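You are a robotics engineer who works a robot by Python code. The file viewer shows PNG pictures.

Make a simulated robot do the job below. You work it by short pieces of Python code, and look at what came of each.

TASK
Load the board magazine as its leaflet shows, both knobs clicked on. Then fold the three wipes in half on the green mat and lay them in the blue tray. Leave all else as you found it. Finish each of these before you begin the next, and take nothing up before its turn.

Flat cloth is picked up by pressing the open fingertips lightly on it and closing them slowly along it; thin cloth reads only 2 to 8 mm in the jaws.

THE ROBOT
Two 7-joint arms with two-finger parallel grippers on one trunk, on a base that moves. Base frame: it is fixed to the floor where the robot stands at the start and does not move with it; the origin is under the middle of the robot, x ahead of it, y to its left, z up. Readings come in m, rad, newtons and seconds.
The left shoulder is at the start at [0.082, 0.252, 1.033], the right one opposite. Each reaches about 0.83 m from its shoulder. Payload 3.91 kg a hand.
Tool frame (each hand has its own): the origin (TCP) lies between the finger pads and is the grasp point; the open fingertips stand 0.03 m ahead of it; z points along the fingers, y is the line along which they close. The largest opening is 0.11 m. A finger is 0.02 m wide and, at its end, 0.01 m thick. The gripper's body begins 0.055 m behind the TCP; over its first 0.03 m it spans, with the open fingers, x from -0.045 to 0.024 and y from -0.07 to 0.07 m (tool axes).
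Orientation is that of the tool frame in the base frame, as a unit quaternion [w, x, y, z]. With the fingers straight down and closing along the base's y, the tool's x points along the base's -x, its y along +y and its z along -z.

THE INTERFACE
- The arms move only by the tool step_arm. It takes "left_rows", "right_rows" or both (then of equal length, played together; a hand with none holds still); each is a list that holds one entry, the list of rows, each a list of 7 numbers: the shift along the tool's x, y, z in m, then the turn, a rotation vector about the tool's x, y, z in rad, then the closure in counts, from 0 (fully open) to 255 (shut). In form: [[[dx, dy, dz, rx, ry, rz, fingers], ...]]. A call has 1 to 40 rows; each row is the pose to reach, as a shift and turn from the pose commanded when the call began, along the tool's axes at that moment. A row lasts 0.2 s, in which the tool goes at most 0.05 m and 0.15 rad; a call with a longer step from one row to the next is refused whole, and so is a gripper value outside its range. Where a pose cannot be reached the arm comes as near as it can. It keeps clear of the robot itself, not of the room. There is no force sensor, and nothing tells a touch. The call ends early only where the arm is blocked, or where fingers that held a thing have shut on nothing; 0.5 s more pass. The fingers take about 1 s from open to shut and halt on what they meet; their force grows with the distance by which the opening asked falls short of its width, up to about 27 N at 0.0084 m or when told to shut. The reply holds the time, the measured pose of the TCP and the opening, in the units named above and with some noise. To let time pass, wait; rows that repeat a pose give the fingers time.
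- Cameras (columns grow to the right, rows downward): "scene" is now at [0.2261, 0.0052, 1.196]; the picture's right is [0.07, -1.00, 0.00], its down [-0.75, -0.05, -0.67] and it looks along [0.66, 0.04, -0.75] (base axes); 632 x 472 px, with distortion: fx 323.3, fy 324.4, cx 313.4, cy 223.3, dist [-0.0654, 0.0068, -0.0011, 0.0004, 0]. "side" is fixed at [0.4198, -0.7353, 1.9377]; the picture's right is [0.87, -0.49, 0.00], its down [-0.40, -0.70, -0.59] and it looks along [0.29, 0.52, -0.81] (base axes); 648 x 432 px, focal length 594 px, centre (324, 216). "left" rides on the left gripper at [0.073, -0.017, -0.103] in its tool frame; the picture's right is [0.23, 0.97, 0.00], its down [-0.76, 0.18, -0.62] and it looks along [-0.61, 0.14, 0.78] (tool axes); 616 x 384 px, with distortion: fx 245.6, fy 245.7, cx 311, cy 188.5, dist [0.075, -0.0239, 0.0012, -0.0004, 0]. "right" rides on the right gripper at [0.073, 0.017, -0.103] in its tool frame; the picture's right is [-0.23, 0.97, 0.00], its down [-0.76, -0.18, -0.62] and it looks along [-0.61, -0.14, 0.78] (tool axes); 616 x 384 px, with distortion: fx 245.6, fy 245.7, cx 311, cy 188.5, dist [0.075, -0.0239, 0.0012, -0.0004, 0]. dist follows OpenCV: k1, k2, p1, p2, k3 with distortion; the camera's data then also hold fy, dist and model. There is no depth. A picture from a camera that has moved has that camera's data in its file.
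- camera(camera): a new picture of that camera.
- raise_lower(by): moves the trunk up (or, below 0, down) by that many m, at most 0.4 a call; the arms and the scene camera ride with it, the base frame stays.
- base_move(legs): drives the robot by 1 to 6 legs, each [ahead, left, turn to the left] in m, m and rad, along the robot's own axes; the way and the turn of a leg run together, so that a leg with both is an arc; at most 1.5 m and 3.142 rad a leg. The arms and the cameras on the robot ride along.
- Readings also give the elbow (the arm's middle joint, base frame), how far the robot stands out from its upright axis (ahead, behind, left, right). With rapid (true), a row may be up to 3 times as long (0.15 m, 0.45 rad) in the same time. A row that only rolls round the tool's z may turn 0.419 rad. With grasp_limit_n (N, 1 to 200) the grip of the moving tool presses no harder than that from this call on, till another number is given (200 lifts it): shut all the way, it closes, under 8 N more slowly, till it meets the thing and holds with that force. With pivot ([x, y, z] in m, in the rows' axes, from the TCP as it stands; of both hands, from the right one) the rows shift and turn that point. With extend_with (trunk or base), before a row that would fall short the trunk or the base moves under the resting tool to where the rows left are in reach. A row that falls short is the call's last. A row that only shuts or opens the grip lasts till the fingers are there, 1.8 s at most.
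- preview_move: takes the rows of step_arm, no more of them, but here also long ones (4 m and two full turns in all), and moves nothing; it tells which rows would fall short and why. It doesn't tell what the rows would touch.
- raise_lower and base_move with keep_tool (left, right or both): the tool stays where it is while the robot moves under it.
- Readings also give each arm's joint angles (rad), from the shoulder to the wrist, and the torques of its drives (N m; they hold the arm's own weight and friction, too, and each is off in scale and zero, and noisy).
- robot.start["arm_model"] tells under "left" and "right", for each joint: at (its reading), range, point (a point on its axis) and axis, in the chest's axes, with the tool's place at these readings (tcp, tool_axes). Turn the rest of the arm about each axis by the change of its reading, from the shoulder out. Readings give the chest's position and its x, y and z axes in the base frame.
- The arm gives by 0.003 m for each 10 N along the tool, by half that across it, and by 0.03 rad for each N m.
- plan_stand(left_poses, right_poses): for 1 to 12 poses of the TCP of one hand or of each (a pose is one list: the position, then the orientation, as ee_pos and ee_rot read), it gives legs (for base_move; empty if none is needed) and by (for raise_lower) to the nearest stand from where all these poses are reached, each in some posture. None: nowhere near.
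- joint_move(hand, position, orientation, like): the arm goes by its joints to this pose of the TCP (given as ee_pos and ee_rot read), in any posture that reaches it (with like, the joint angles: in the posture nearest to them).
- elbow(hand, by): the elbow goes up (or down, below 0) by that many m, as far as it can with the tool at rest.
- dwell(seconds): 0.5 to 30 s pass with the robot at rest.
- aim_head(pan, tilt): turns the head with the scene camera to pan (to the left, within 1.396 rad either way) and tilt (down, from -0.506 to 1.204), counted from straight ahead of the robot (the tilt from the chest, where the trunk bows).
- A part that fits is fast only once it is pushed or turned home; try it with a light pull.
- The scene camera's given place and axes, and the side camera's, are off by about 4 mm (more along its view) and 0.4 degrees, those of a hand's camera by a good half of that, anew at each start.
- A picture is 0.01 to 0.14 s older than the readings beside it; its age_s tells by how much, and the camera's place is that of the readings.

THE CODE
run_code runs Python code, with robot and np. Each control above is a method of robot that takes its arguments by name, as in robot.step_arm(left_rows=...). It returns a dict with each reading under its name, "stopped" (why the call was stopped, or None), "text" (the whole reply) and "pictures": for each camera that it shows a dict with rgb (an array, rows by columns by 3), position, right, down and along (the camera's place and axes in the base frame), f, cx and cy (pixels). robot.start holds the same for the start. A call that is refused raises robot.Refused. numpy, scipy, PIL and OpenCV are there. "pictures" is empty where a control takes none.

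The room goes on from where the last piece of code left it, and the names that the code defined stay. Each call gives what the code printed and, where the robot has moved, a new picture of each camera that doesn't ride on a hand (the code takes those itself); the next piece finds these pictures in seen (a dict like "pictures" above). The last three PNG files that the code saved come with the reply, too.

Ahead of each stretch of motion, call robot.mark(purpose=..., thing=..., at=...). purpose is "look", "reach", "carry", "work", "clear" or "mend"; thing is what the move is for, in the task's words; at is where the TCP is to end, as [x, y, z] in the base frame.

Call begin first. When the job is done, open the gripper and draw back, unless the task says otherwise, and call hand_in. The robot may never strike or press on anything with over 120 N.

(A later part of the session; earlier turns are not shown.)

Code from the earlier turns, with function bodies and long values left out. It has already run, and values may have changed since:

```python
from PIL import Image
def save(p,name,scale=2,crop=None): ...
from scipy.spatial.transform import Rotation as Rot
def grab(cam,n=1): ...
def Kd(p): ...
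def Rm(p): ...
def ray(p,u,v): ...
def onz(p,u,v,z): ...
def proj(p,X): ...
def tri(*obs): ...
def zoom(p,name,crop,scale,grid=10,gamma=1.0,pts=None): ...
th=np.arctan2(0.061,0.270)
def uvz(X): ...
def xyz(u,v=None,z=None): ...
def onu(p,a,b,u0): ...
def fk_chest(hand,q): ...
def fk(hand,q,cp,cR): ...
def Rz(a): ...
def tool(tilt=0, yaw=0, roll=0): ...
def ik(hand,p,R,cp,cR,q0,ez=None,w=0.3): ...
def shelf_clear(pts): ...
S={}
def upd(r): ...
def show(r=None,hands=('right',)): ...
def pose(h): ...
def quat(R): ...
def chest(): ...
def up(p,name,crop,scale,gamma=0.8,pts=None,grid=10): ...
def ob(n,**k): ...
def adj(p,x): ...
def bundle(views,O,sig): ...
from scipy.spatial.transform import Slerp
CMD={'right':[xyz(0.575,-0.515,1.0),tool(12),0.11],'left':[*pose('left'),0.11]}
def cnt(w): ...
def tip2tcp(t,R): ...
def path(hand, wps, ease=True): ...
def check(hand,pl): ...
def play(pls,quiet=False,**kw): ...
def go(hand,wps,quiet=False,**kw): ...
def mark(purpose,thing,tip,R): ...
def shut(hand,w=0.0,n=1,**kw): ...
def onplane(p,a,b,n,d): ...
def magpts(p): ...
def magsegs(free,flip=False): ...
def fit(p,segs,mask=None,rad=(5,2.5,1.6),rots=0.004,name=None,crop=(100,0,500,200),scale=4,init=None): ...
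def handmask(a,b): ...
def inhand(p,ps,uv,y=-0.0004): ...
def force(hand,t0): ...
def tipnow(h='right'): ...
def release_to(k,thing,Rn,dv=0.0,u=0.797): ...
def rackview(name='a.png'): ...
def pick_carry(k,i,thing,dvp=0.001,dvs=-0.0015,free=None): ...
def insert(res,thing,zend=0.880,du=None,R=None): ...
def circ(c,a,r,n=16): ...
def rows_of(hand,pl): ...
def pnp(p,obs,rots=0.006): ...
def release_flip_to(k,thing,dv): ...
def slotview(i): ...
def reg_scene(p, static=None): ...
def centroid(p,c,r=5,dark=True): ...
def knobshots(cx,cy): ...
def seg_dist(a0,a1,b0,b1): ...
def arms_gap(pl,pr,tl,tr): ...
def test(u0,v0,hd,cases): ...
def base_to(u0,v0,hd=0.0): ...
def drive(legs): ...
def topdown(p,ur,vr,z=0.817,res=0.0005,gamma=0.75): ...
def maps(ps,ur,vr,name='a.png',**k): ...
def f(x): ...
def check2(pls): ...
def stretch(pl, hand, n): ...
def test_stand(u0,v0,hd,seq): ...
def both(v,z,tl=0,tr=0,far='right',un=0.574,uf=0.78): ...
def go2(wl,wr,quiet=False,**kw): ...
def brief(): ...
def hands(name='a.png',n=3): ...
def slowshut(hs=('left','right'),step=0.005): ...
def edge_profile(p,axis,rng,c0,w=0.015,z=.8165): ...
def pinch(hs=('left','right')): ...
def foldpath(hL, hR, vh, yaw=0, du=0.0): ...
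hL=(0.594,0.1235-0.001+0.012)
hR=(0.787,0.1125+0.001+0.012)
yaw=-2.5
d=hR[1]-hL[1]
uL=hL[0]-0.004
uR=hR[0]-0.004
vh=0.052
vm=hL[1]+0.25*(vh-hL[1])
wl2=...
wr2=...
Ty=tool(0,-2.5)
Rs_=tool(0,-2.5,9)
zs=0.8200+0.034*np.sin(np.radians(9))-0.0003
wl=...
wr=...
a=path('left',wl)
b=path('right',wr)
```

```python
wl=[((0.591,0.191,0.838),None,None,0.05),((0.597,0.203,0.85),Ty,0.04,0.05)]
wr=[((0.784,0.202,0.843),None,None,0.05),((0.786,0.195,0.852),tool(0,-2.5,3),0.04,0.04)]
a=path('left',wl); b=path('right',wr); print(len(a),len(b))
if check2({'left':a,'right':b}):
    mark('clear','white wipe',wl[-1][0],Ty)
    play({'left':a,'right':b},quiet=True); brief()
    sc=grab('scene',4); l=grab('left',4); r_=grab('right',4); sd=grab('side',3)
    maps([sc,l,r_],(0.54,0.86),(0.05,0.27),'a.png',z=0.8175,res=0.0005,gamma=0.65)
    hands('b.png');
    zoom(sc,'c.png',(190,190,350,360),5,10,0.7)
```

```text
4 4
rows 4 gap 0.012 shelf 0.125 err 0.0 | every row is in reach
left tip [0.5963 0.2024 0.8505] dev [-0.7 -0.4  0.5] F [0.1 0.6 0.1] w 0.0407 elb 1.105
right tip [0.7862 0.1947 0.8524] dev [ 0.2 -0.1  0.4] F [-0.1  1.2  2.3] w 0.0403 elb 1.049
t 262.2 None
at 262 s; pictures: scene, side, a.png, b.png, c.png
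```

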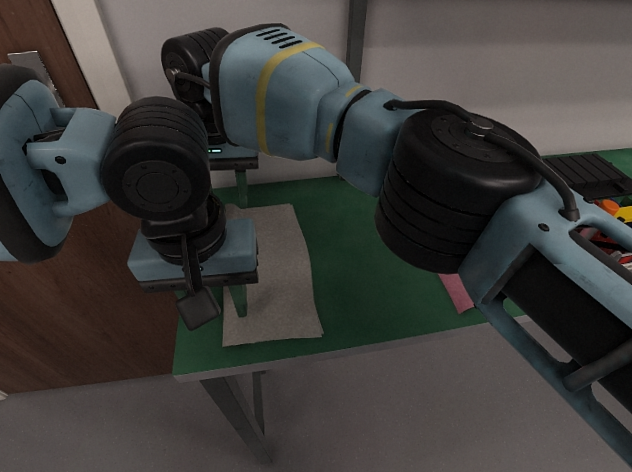

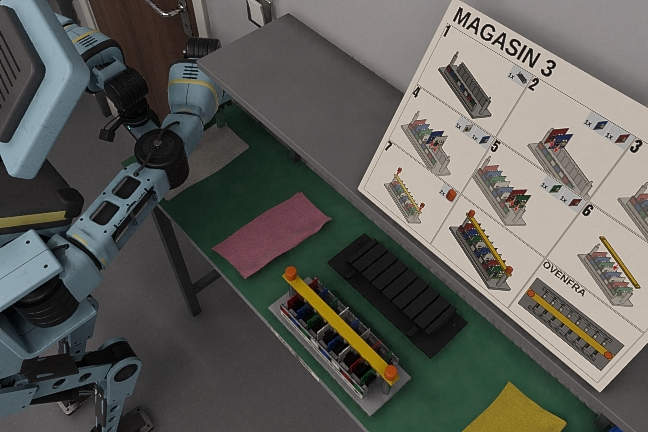

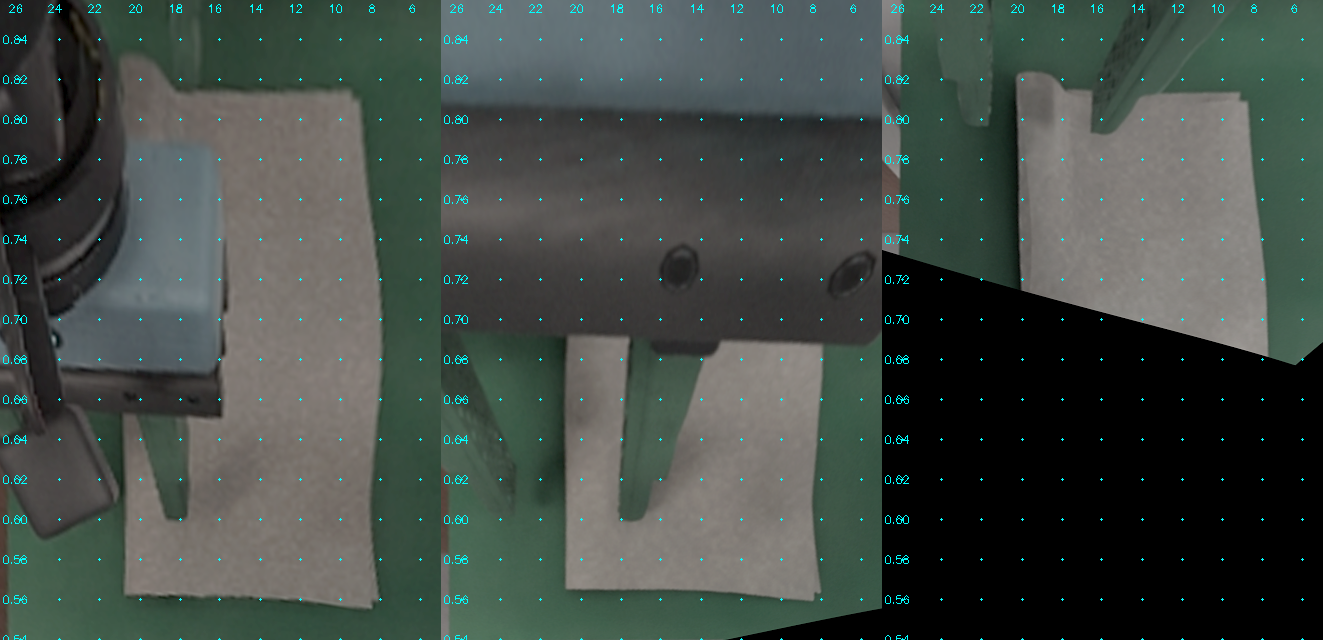

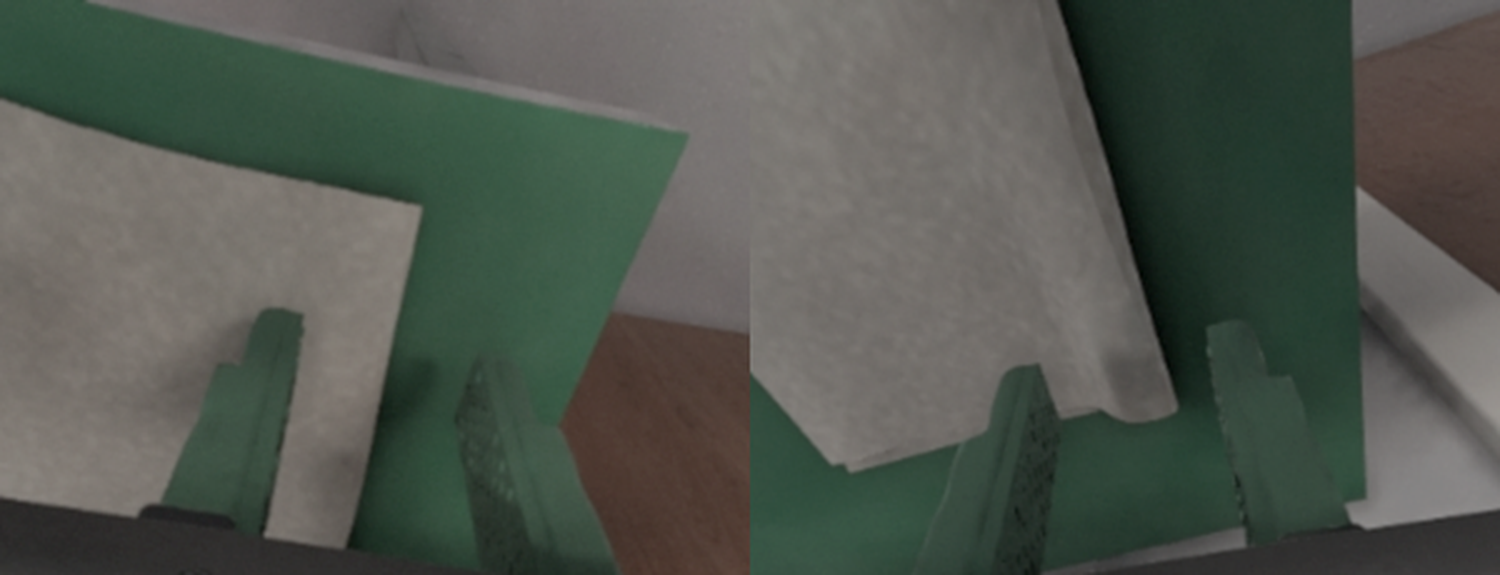

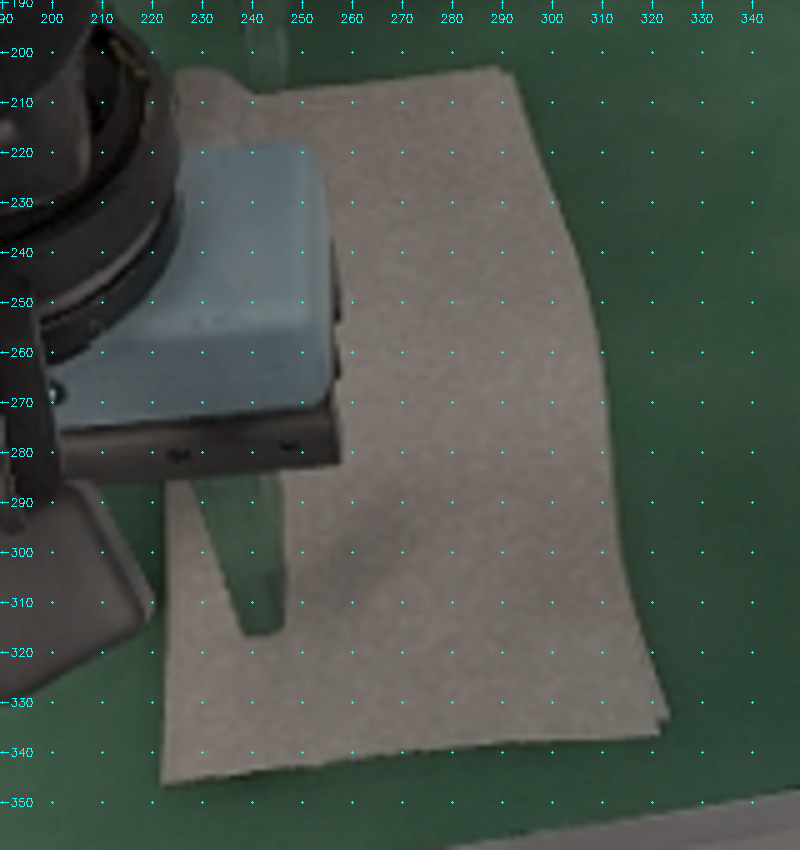

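```python
def sweep(h,side,w1=0.0,step=0.004,Rend=None,dz=0.0):
    # close while the cloth-side finger stays put; side=+1 if that finger is on the +v side
    p,R,w=CMD[h]; t0=uvz(p+0.03*R[:,2]); ws=list(np.arange(w-step,0.011,-step))+[w1]*3
    Rend=R if Rend is None else Rend; sl=Slerp([0,1],Rot.from_matrix([R,Rend])); out=[]
    y=uvz(R[:,1]); y[2]=0; y/=np.linalg.norm(y)
    for k,x in enumerate(ws):
        weff=max(x,0.004); s=min(1,(w-weff)/(w-0.004)); Rk=sl(s).as_matrix()
        t=t0+side*y*(w-weff)/2+np.array([0,0,dz*s]); out.append((tip2tcp(t,Rk),Rk,float(x)))
    return out
Rn=tool(0,-1,-1.0); Rf=tool(0,-2,1.5)
wl=[((0.598,0.2005,0.83),Rn,0.032,0.06),((0.598,0.2005,0.8212),None,None,0.025)]
wr=[((0.786,0.194,0.83),Rf,0.036,0.06),((0.786,0.194,0.8205),None,None,0.025)]
a=path('left',wl); b=path('right',wr); print(len(a),len(b))
if check2({'left':a,'right':b}):
    mark('reach','white wipe',wr[-1][0],Rf)
    play({'left':a,'right':b},quiet=True); brief()
    hands('b.png');
    if not S['stopped']:
        play({'right':sweep('right',-1,Rend=tool(0,-2,0),dz=-0.0006)},quiet=True); brief()
        sc=grab('scene',3); l,r_=hands('c.png')
        maps([sc,l,r_],(0.54,0.86),(0.05,0.27),'a.png',z=0.8175,res=0.0005,gamma=0.65)
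```

```text
4 4
rows 4 gap 0.009 shelf 0.12 err 0.0 | every row is in reach
left tip [0.5981 0.2003 0.8222] dev [ 0.  -0.3  1. ] F [0.6 0.2 0.4] w 0.0315 elb 1.088
right tip [0.7856 0.1934 0.8219] dev [-0.4 -0.5  1.4] F [ 1.  -0.2  4. ] w 0.0373 elb 1.028
t 263.7 None
left tip [0.5978 0.2007 0.8223] dev [-0.2  0.2  1.1] F [ 1.  -0.1 -1.2] w 0.0315 elb 1.088
right tip [0.785  0.1793 0.8213] dev [-0.4  1.2  1.4] F [0.2 2.7 4.5] w 0.0115 elb 1.026
t 265.5 None
at 266 s; pictures: scene, side, b.png, c.png, a.png
```

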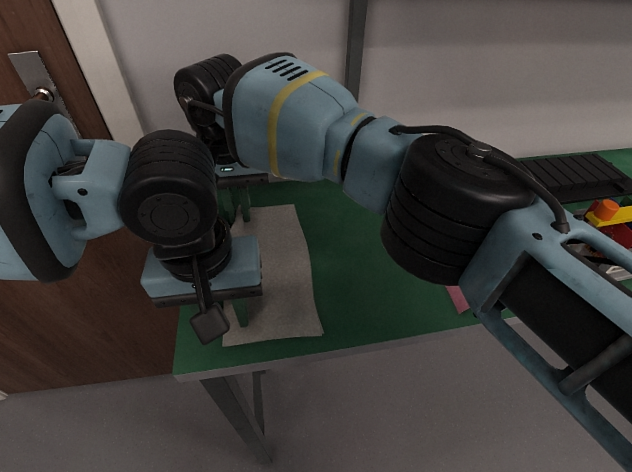

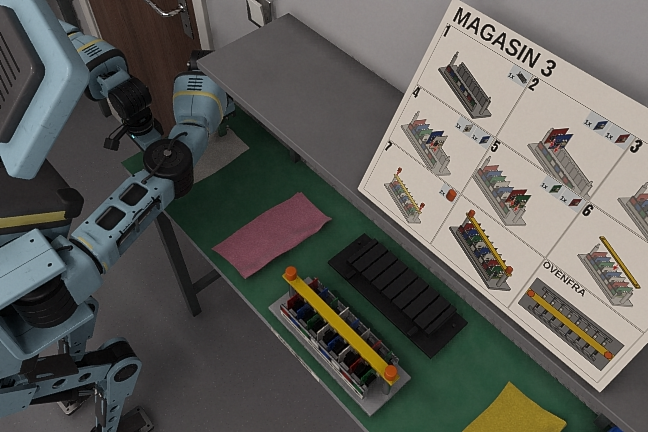

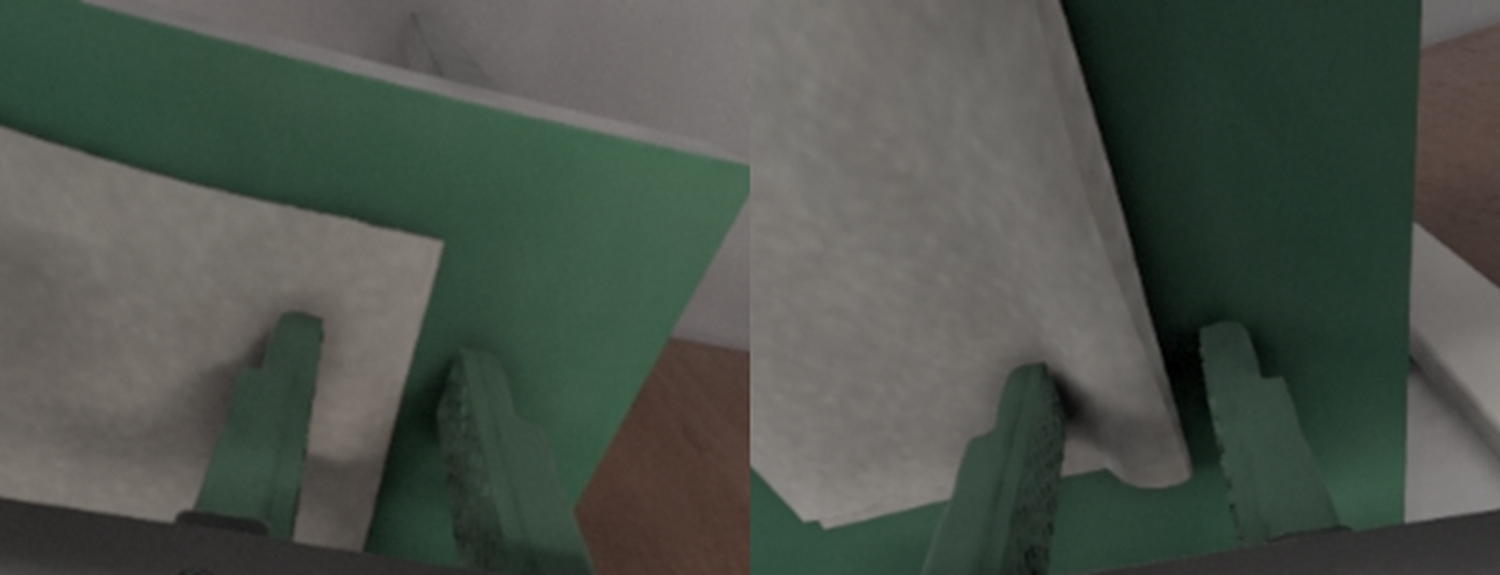

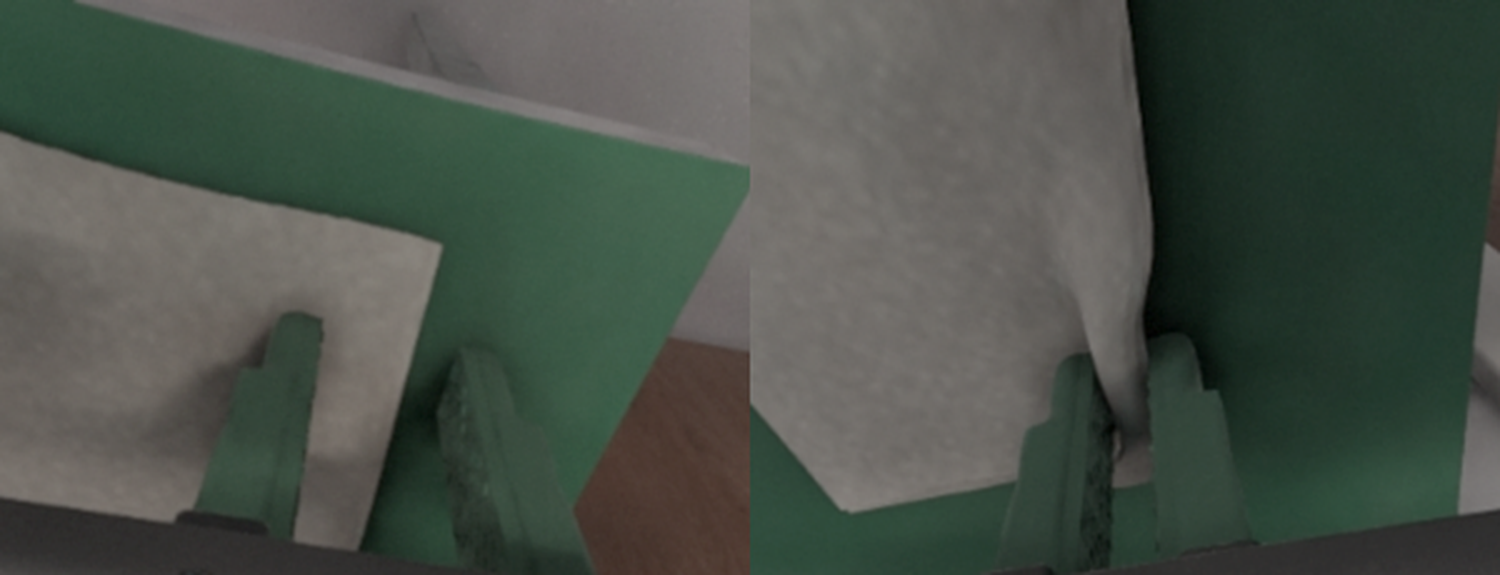

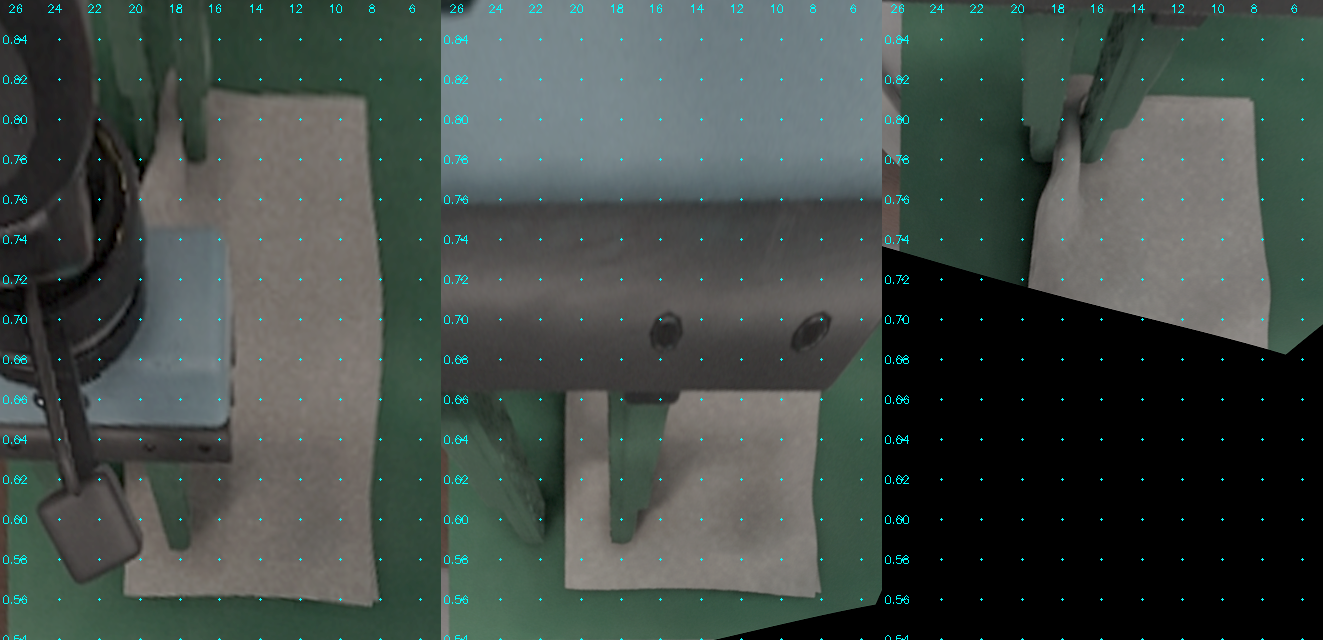

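```python
r=robot.camera(camera='right'); print({k:r[k] for k in r if 'width' in k or k=='clock'}); print(r['text'][:400])
r_=grab('right',4); sc=grab('scene',4)
zoom(r_,'a.png',(250,60,380,230),6,0,0.6)
zoom(sc,'b.png',(205,185,275,255),12,0,0.6)
```

```text
{}
taken
at 266 s; pictures: a.png, b.png
```

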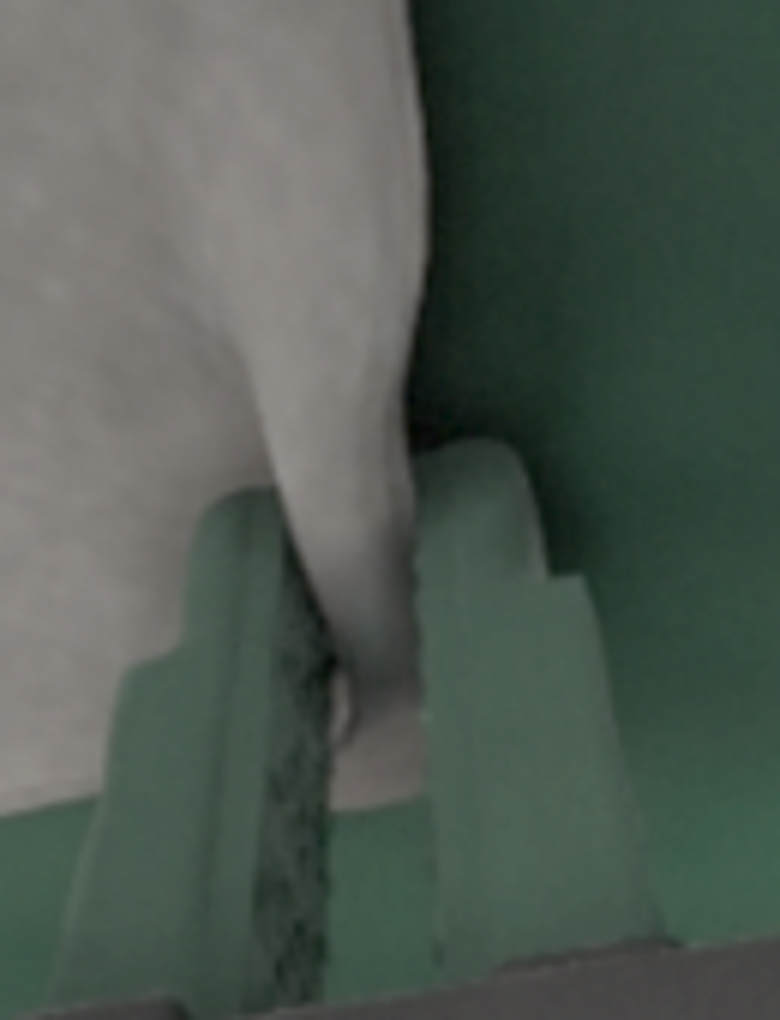

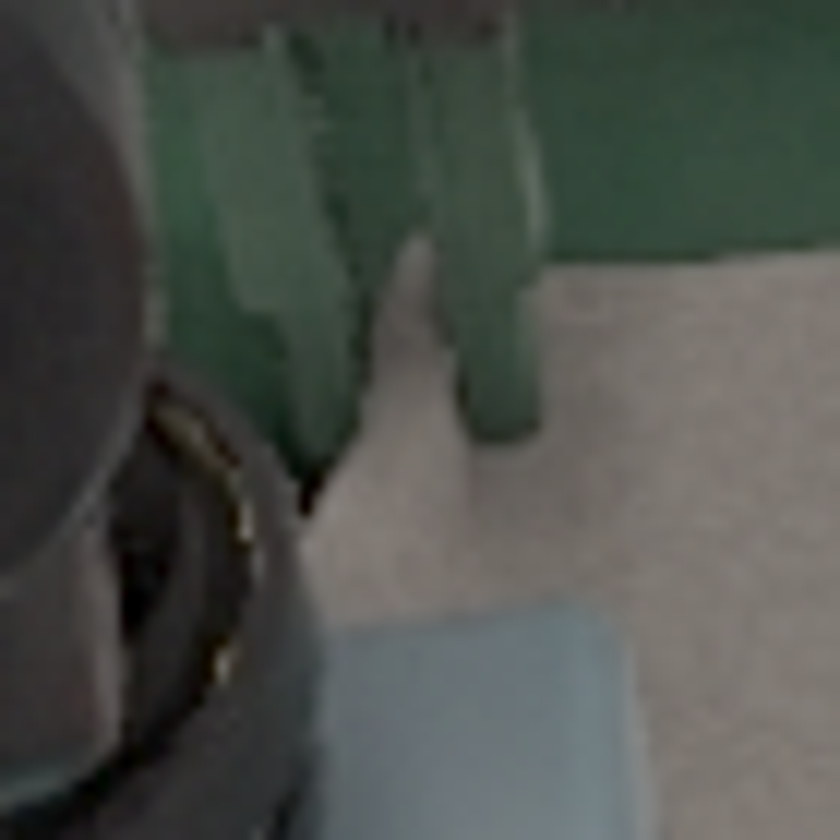

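```python
mark('reach','white wipe',(0.598,0.1955,0.8213),tool(0,-1,0))
tR=uvz(CMD['right'][0]+0.03*CMD['right'][1][:,2])
go2([((0.598,0.1955,0.8213),tool(0,-1,0),None,0.009)],[((tR[0],tR[1],0.8235),None,0.0,0.006)])
brief()
sc=grab('scene',3); l,r_=hands('c.png')
maps([sc,l,r_],(0.54,0.86),(0.05,0.27),'a.png',z=0.8175,res=0.0005,gamma=0.65)
```

```text
left tip [0.5976 0.1953 0.8224] dev [-0.4 -0.1  1.1] F [0.7 0.7 0.2] w 0.0315 elb 1.089
right tip [0.7852 0.178  0.8231] dev [-0.1  0.  -0.4] F [ 0.6 -0.1  0.3] w 0.0113 elb 1.027
t 266.6 None
at 267 s; pictures: scene, side, c.png, a.png
```

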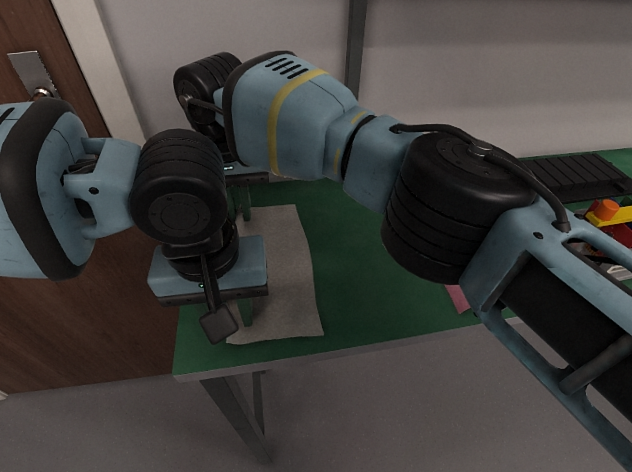

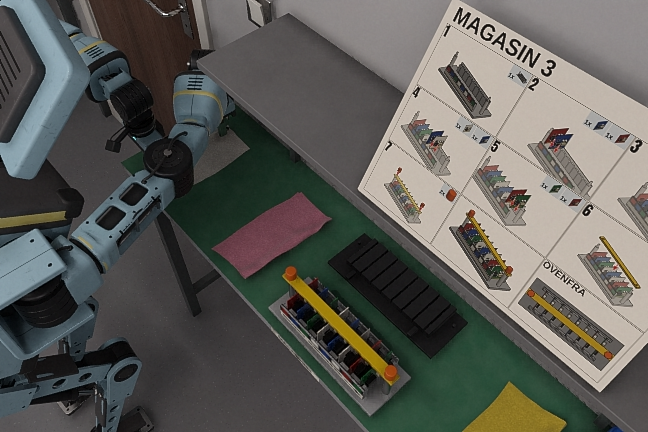

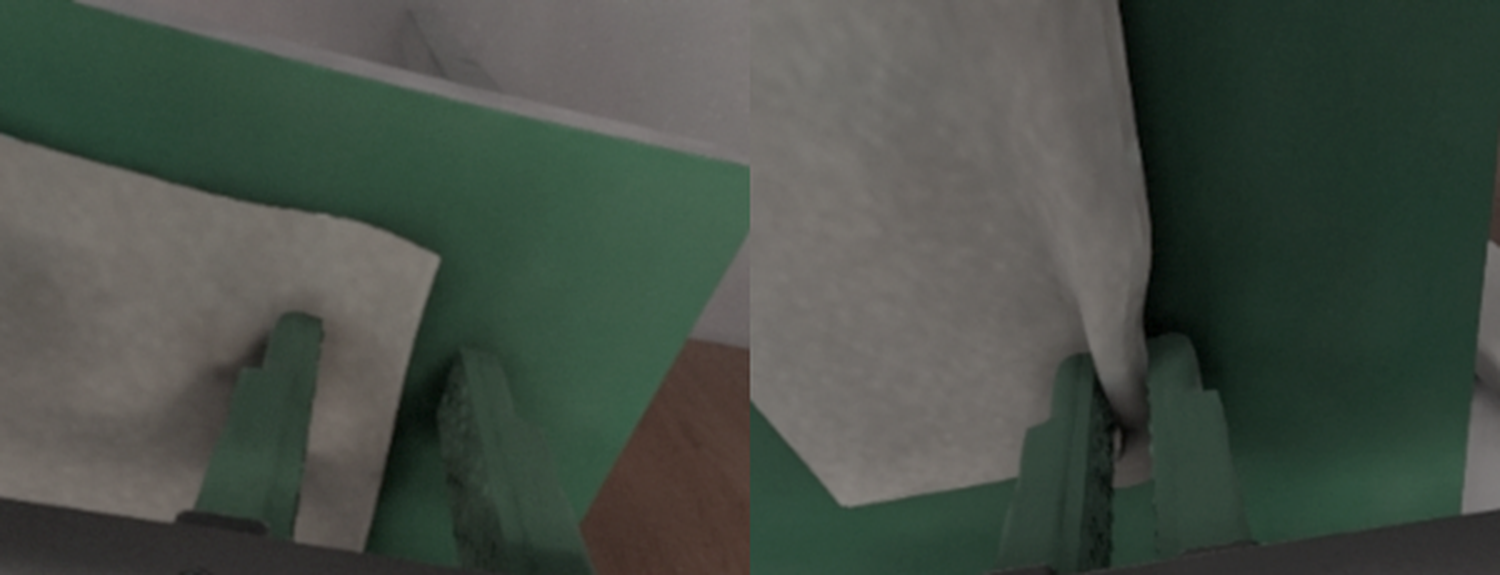

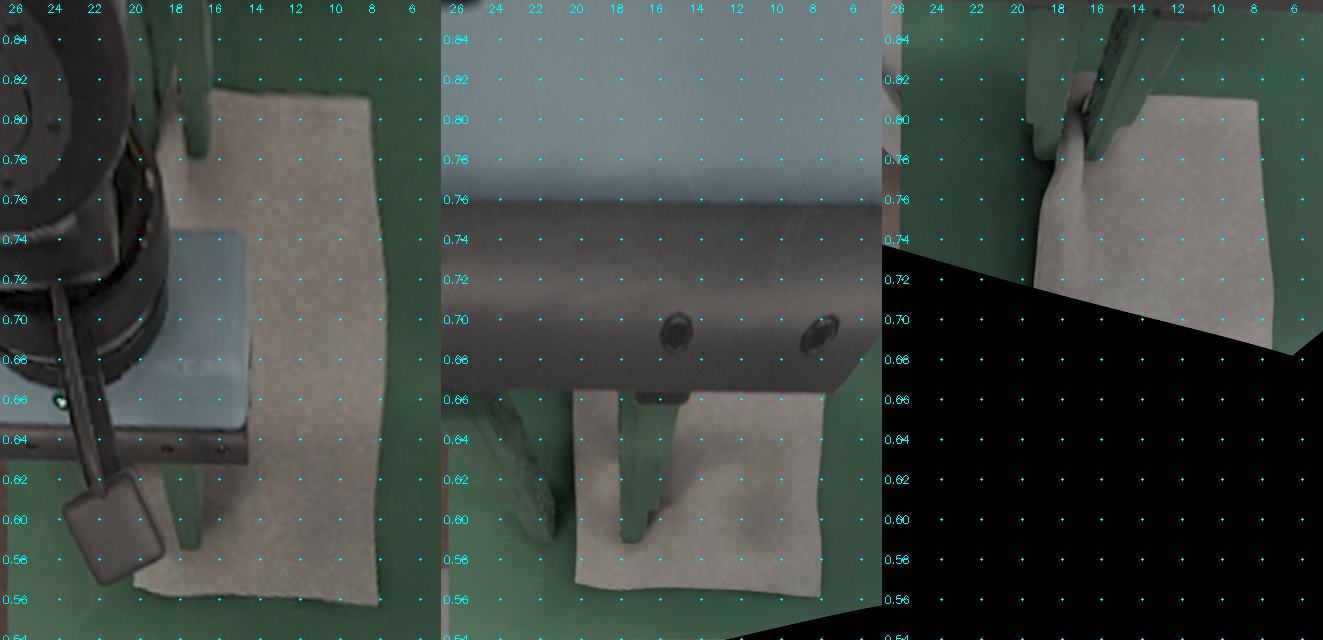

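```python
Rn=tool(0,-1,0); pl=[]
for p_,o_ in [(0.178,0.210),(0.176,0.208),(0.176,0.204),(0.176,0.200),(0.176,0.196),(0.177,0.193),(0.178,0.190),(0.184,0.184),(0.184,0.184),(0.184,0.184)]:
    pl.append((tip2tcp((0.598,(p_+o_)/2-0.0007,0.8215),Rn),Rn,o_-p_))
mark('reach','white wipe',(0.598,0.183,0.8215),Rn)
play({'left':pl},quiet=True); brief()
sc=grab('scene',3); l,r_=hands('c.png')
maps([sc,l,r_],(0.54,0.86),(0.05,0.27),'a.png',z=0.8175,res=0.0005,gamma=0.65)
```

```text
left tip [0.5975 0.1831 0.8222] dev [-0.5 -0.1  0.7] F [1.4 0.2 1.6] w 0.0023 elb 1.088
right tip [0.7852 0.1782 0.8232] dev [-0.2  0.2 -0.3] F [0.6 0.4 0.8] w 0.0113 elb 1.027
t 278.6 None
at 279 s; pictures: scene, side, c.png, a.png
```

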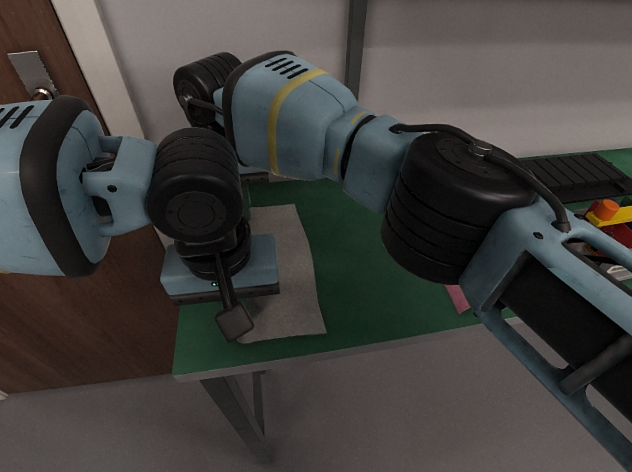

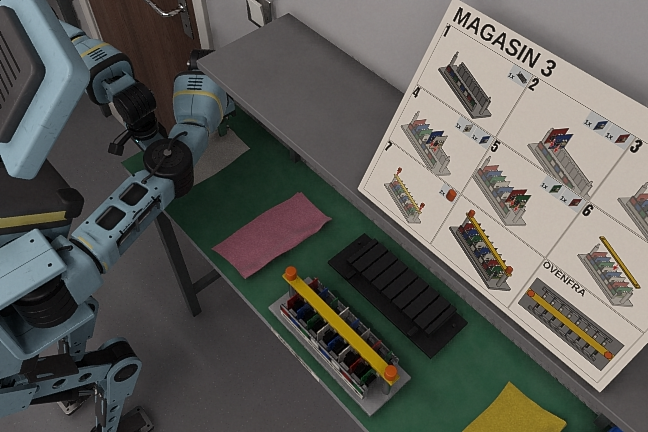

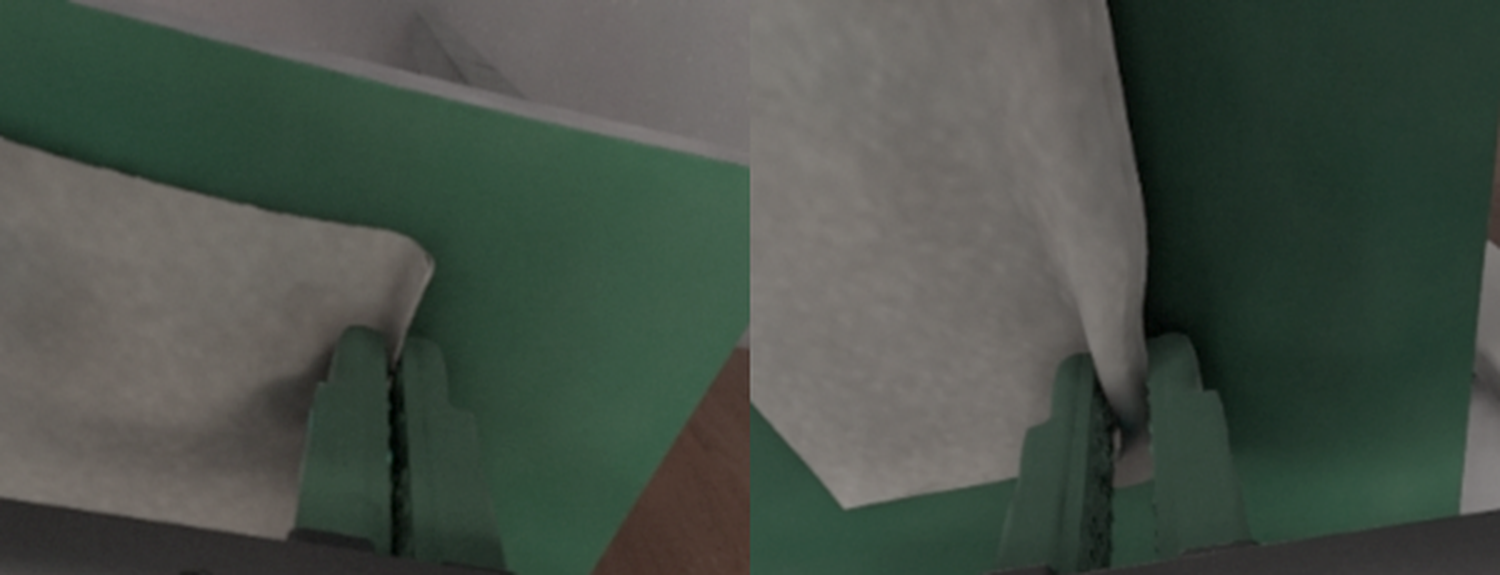

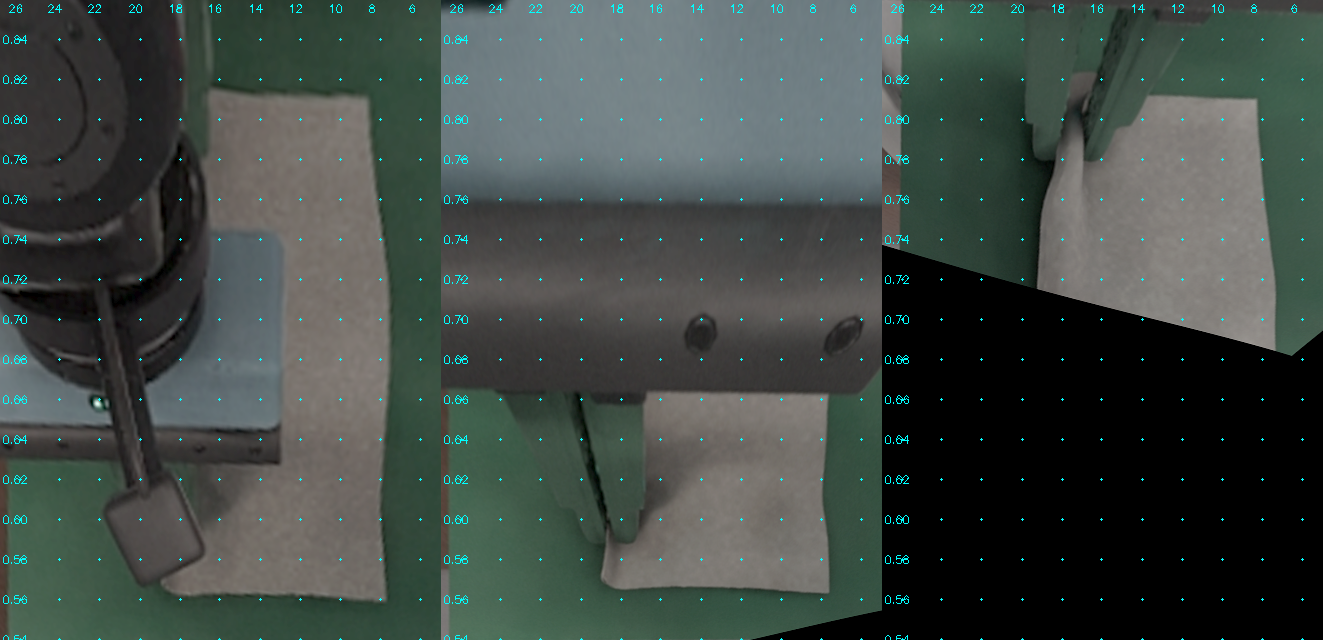

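```python
def tocur(st,tip,R):
    # a pose wanted at stand st=(u0,v0,hd) -> same pose relative to the base as it stands now
    x,y,h=S['robot x, y, heading']; Rr=Rz(h-(th+np.radians(st[2]))); X=Rr@(xyz(tip)-xyz(st[0],st[1],0))+np.array([x,y,0])
    return uvz(X),Rr@R
def traywps(uN,uF,zf=0.832,v0=-1.045,v1=-1.072,v2=-0.959):
    L=[((uN,v0,0.995),tool(12,0,0)),((uN,-1.062,0.965),tool(10,0,0)),((uN,v1,zf+0.112),tool(8,0,0)),((uN,v2,zf),tool(2,0,0))]
    R=[((uF,v0,0.9935),tool(10,0,48)),((uF,-1.062,0.9635),tool(8,0,32)),((uF,v1,zf+0.1105),tool(7,0,20)),((uF,v2,zf-0.0015),tool(3,0,0))]
    return L,R
L,R_=traywps(0.619,0.806)
for st in [(0.2,-0.84,-15),(0.2,-0.82,-15),(0.22,-0.82,-20),(0.2,-0.80,-20),(0.18,-0.84,-12),(0.22,-0.84,-15),(0.24,-0.82,-15)]:
    wl=[(*tocur(st,*w),None,0.5) for w in L]; wr=[(*tocur(st,*w),None,0.5) for w in R_]
    pls={'left':[(tip2tcp(w[0],w[1]),w[1],0.0) for w in wl],'right':[(tip2tcp(w[0],w[1]),w[1],0.0) for w in wr]}
    txt=robot.preview_move(**{k+'_rows':[rows_of(k,v)] for k,v in pls.items()})['text']
    print(st,wl[0][0].round(3),wr[0][0].round(3),txt[:330])
```

```text
(0.2, -0.84, -15) [0.607 0.052 0.995] [0.788 0.101 0.994] every row is in reach
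(0.2, -0.82, -15) [0.613 0.033 0.995] [0.793 0.082 0.994] left hand would fall short: row 3 (row 3: the arm would meet the robot's body; short by 0.017 m and 0.035 rad; another posture of the arm reaches the last pose; with extend_with the robot looks for a place from which the rows are in reach)
(0.22, -0.82, -20) [0.602 0.067 0.995] [0.777 0.132 0.994] every row is in reach
(0.2, -0.8, -20) [0.627 0.055 0.995] [0.803 0.12  0.994] every row is in reach
(0.18, -0.84, -12) [0.622 0.033 0.995] [0.805 0.072 0.994] left hand would fall short: row 3 (row 3: the arm would meet the robot's body; short by 0.019 m and 0.035 rad; another posture of the arm reaches the last pose; with extend_with the robot looks for a place from which the rows are in reach)
(0.22, -0.84, -15) [0.588 0.047 0.995] [0.769 0.096 0.994] every row is in reach
(0.24, -0.82, -15) [0.574 0.023 0.995] [0.755 0.072 0.994] left hand would fall short: row 2, 3 (row 2: the arm would meet the robot's body; short by 0.003 m and 0.0 rad; another posture of the arm reaches the last pose; with extend_with the robot looks for a place from which the rows are in reach)
at 279 s; pictures: scene, side
```

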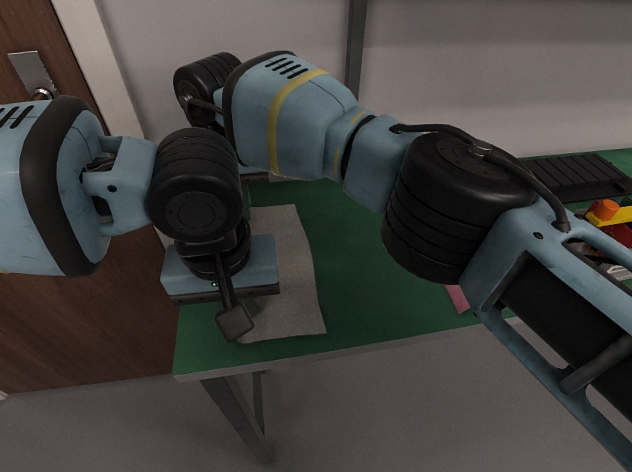

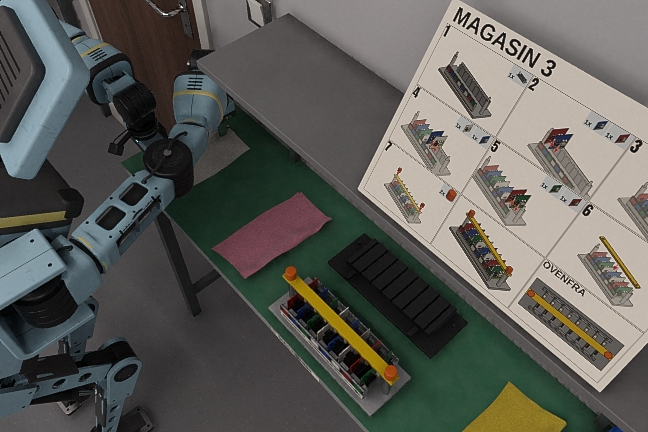

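```python
ST=(0.2,-0.828,-17)
def traywps(uN,uF,zf=0.832,v0=-1.045,v1=-1.072,v2=-0.959):
    L=[((uN,v0,0.995),tool(12,0,0)),((uN,-1.062,0.965),tool(10,0,-6)),((uN,v1,zf+0.112),tool(8,0,-9)),((uN,v2,zf),tool(2,0,0))]
    R=[((uF,v0,0.9935),tool(17,0,47)),((uF,-1.062,0.9635),tool(11,0,30)),((uF,v1,zf+0.1105),tool(8,0,18)),((uF,v2,zf-0.0015),tool(3,0,0))]
    return L,R
def postgap(pl,h='right'):
    cp,cR=chest(); q=np.array(S[h+'_joint angles']); g=9
    for p,R,w in pl:
        q,e,P=ik(h,p,R,cp,cR,q,min(S[h+'_elbow'][2],1.1),w=0.1)
        pts=[(P[3]+(P[5]-P[3])*s,0.062+(0.048-0.062)*s) for s in np.linspace(0,1,12)]+[(p+R@np.array([-0.045,y,z]),0) for y in(-.07,0,.07) for z in(-.055,-.10)]
        for X,rr in pts:
            c=uvz(X)
            for vv in(-0.03,-0.90): g=min(g,np.linalg.norm(c[:2]-np.clip(c[:2],[0.845,vv-0.015],[0.88,vv+0.015]))-rr)
    return round(g,3)
L,R_=traywps(0.619,0.806)
pls={'left':[(tip2tcp(*tocur(ST,*w)),tocur(ST,*w)[1],0.0) for w in L],'right':[(tip2tcp(*tocur(ST,*w)),tocur(ST,*w)[1],0.0) for w in R_]}
print(robot.preview_move(**{k+'_rows':[rows_of(k,v)] for k,v in pls.items()})['text'])
cL=tocur(ST,*L[0]); cR=tocur(ST,*R_[0]); print(cL[0].round(3),cR[0].round(3))
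tL=uvz(CMD['left'][0]+0.03*CMD['left'][1][:,2]); tR=uvz(CMD['right'][0]+0.03*CMD['right'][1][:,2])
wl=[(tL+[0,-0.005,0.02],None,None,0.06),(cL[0],cL[1],None,0.09)]
wr=[(tR+[0,-0.005,0.018],None,None,0.06),(cR[0],cR[1],None,0.09)]
a=path('left',wl); b=path('right',wr); n=max(len(a),len(b)); print(len(a),len(b)); a=stretch(a,'left',n); b=stretch(b,'right',n)
print('span',[round(float(np.linalg.norm((p+.03*R[:,2])-(p2+.03*R2[:,2]))),4) for (p,R,_),(p2,R2,_) in zip(a,b)],'post',postgap(b))
ok=check2({'left':a,'right':b}); print(ok)
```

```text
every row is in reach
[0.614 0.057 0.995] [0.792 0.112 0.994]
13 12
span [0.1875, 0.1875, 0.1866, 0.1859, 0.1854, 0.185, 0.1848, 0.1848, 0.1849, 0.1852, 0.1856, 0.1862, 0.187] post 0.004
rows 13 gap 0.005 shelf 0.032 err 0.0 | every row is in reach
True
at 279 s; pictures: scene, side
```

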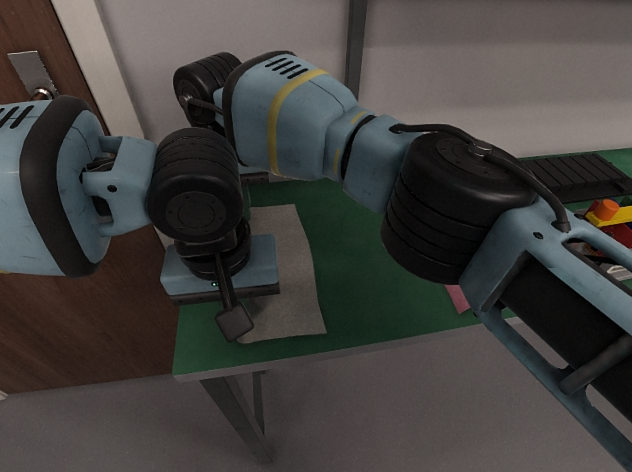

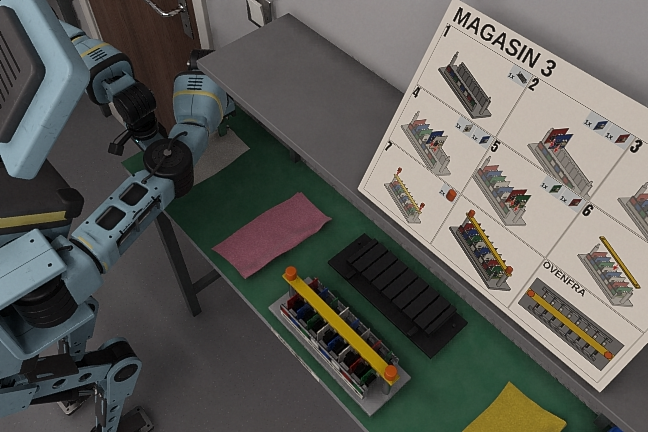

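```python
sh=np.array([-0.03,0.0,0])
wl=[(tL+[-0.002,-0.005,0.02],None,None,0.06),(cL[0]+sh,cL[1],None,0.095)]
wr=[(tR+[-0.002,-0.005,0.018],None,None,0.06),(cR[0]+sh,cR[1],None,0.09)]
a=path('left',wl); b=path('right',wr); n=max(len(a),len(b)); print(len(a),len(b)); a=stretch(a,'left',n); b=stretch(b,'right',n)
pg=postgap(b); print('post',pg)
if check2({'left':a,'right':b}) and pg>0.02:
    mark('carry','white wipe',wl[-1][0],wl[-1][1])
    play({'left':a,'right':b},quiet=True); brief()
    sc=grab('scene',2); l=grab('left',2); r_=grab('right',2)
    Image.fromarray(np.hstack([l['rgb'],r_['rgb']])).save('c.png')
```

```text
13 12
post 0.034
rows 13 gap 0.006 shelf 0.032 err 0.0 | every row is in reach
left tip [0.5826 0.0557 0.9956] dev [-1.3 -1.3  0.6] F [-5.5 -2.5  3.3] w 0.0023 elb 1.198
right tip [0.7623 0.1121 0.9935] dev [-0.2 -0.1  0. ] F [ 3.8  1.2 -0.8] w 0.0113 elb 0.995
t 281.7 None
at 283 s; pictures: scene, side, c.png
```

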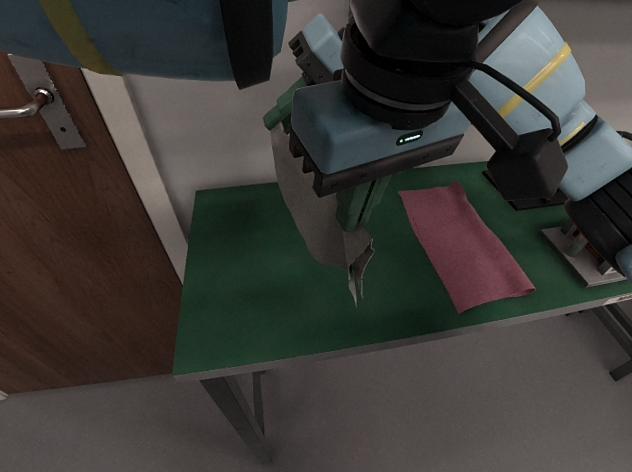

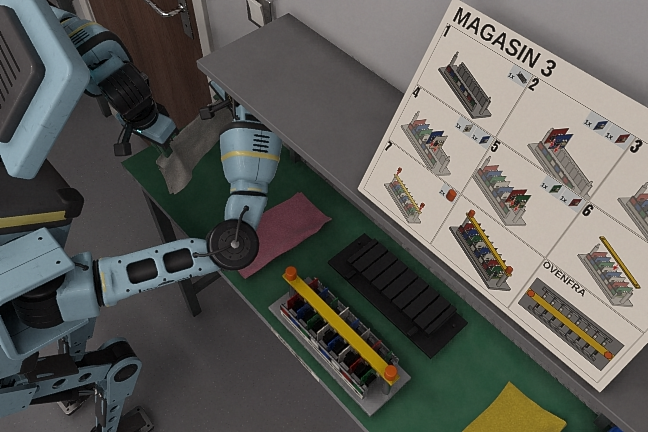

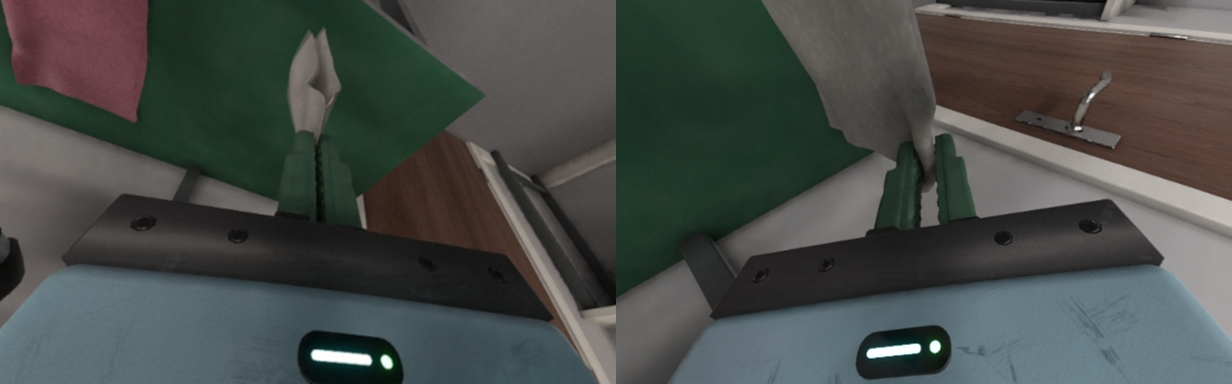

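```python
def armpts(h,p=None,R=None,q=None,ez=None):
    cp,cR=chest(); q=np.array(S[h+'_joint angles']) if q is None else q
    if p is None: p,R=pose(h)
    q,e,P=ik(h,p,R,cp,cR,q,S[h+'_elbow'][2] if ez is None else ez,w=0.1); return q,np.array(P)
def atstand(st,P):
    x,y,h=S['robot x, y, heading']; Rr=Rz(th+np.radians(st[2])-h)
    return (P-np.array([x,y,0]))@Rr.T+xyz(st[0],st[1],0)
def boxgap(P,lo,hi):
    best=9
    for a,b,ra,rb in((P[1],P[3],.065,.065),(P[3],P[5],.062,.048)):
        for s in np.linspace(0,1,15):
            c=uvz(a+(b-a)*s); best=min(best,np.linalg.norm(c-np.clip(c,lo,hi))-(ra+(rb-ra)*s))
    return round(best,3)
MAG=([0.556,-0.61,0.8],[0.67,-0.30,0.93])
PP={h:armpts(h)[1] for h in CMD}
for h in CMD: print(h,'elbow told',uvz(S[h+'_elbow']).round(3),'model',uvz(PP[h][3]).round(3),'wrist',uvz(PP[h][5]).round(3))
x,y,hh=S['robot x, y, heading']; cur=(*uvz([x,y,0])[:2],np.degrees(hh-th))
way=[cur,(-0.075,-0.04,-17),(-0.075,-0.46,-17),(0.02,-0.773,-17),ST]
for A_,B_ in zip(way,way[1:]):
    for s in (0.25,0.5,0.75,1):
        st=tuple(np.array(A_)*(1-s)+np.array(B_)*s)
        print(np.round(st,2),[(h,round(shelf_clear(atstand(st,PP[h])),3),boxgap(atstand(st,PP[h]),*MAG)) for h in CMD])
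for h in CMD: print(h,uvz(atstand(ST,PP[h])[3]).round(3),uvz(atstand(ST,PP[h])[5]).round(3))
```

```text
right elbow told [ 0.538 -0.231  0.995] model [ 0.538 -0.232  0.995] wrist [ 0.747 -0.054  1.137]
left elbow told [0.515 0.35  1.198] model [0.514 0.349 1.198] wrist [0.538 0.042 1.211]
[ 0.09  0.1  -4.09] [('right', np.float64(0.032), np.float64(0.053)), ('left', np.float64(0.121), np.float64(0.349))]
[ 0.04  0.05 -8.39] [('right', np.float64(0.043), np.float64(0.099)), ('left', np.float64(0.176), np.float64(0.325))]
[-2.00e-02  1.00e-02 -1.27e+01] [('right', np.float64(0.099), np.float64(0.145)), ('left', np.float64(0.219), np.float64(0.328))]
[ -0.08  -0.04 -17.  ] [('right', np.float64(0.172), np.float64(0.19)), ('left', np.float64(0.249), np.float64(0.355))]
[ -0.08  -0.15 -17.  ] [('right', np.float64(0.172), np.float64(0.19)), ('left', np.float64(0.243), np.float64(0.331))]
[ -0.08  -0.25 -17.  ] [('right', np.float64(0.172), np.float64(0.19)), ('left', np.float64(0.243), np.float64(0.308))]
[ -0.08  -0.36 -17.  ] [('right', np.float64(0.172), np.float64(0.213)), ('left', np.float64(0.243), np.float64(0.284))]
[ -0.08  -0.46 -17.  ] [('right', np.float64(0.172), np.float64(0.271)), ('left', np.float64(0.243), np.float64(0.282))]
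[ -0.05  -0.54 -17.  ] [('right', np.float64(0.15), np.float64(0.321)), ('left', np.float64(0.219), np.float64(0.267))]
[ -0.03  -0.62 -17.  ] [('right', np.float64(0.131), np.float64(0.38)), ('left', np.float64(0.196), np.float64(0.254))]
[ -0.    -0.69 -17.  ] [('right', np.float64(0.141), np.float64(0.447)), ('left', np.float64(0.172), np.float64(0.241))]
[  0.02  -0.77 -17.  ] [('right', np.float64(0.182), np.float64(0.517)), ('left', np.float64(0.148), np.float64(0.234))]
[  0.06  -0.79 -17.  ] [('right', np.float64(0.176), np.float64(0.529)), ('left', np.float64(0.103), np.float64(0.21))]
[  0.11  -0.8  -17.  ] [('right', np.float64(0.18), np.float64(0.542)), ('left', np.float64(0.059), np.float64(0.186))]
[  0.16  -0.81 -17.  ] [('right', np.float64(0.192), np.float64(0.555)), ('left', np.float64(0.015), np.float64(0.162))]
[  0.2   -0.83 -17.  ] [('right', np.float64(0.205), np.float64(0.544)), ('left', np.float64(-0.027), np.float64(0.138))]
right [ 0.461 -1.298  0.995] [ 0.713 -1.19   1.137]
left [ 0.611 -0.736  1.198] [ 0.542 -1.037  1.211]
at 283 s; pictures: none, as the robot has not moved
```

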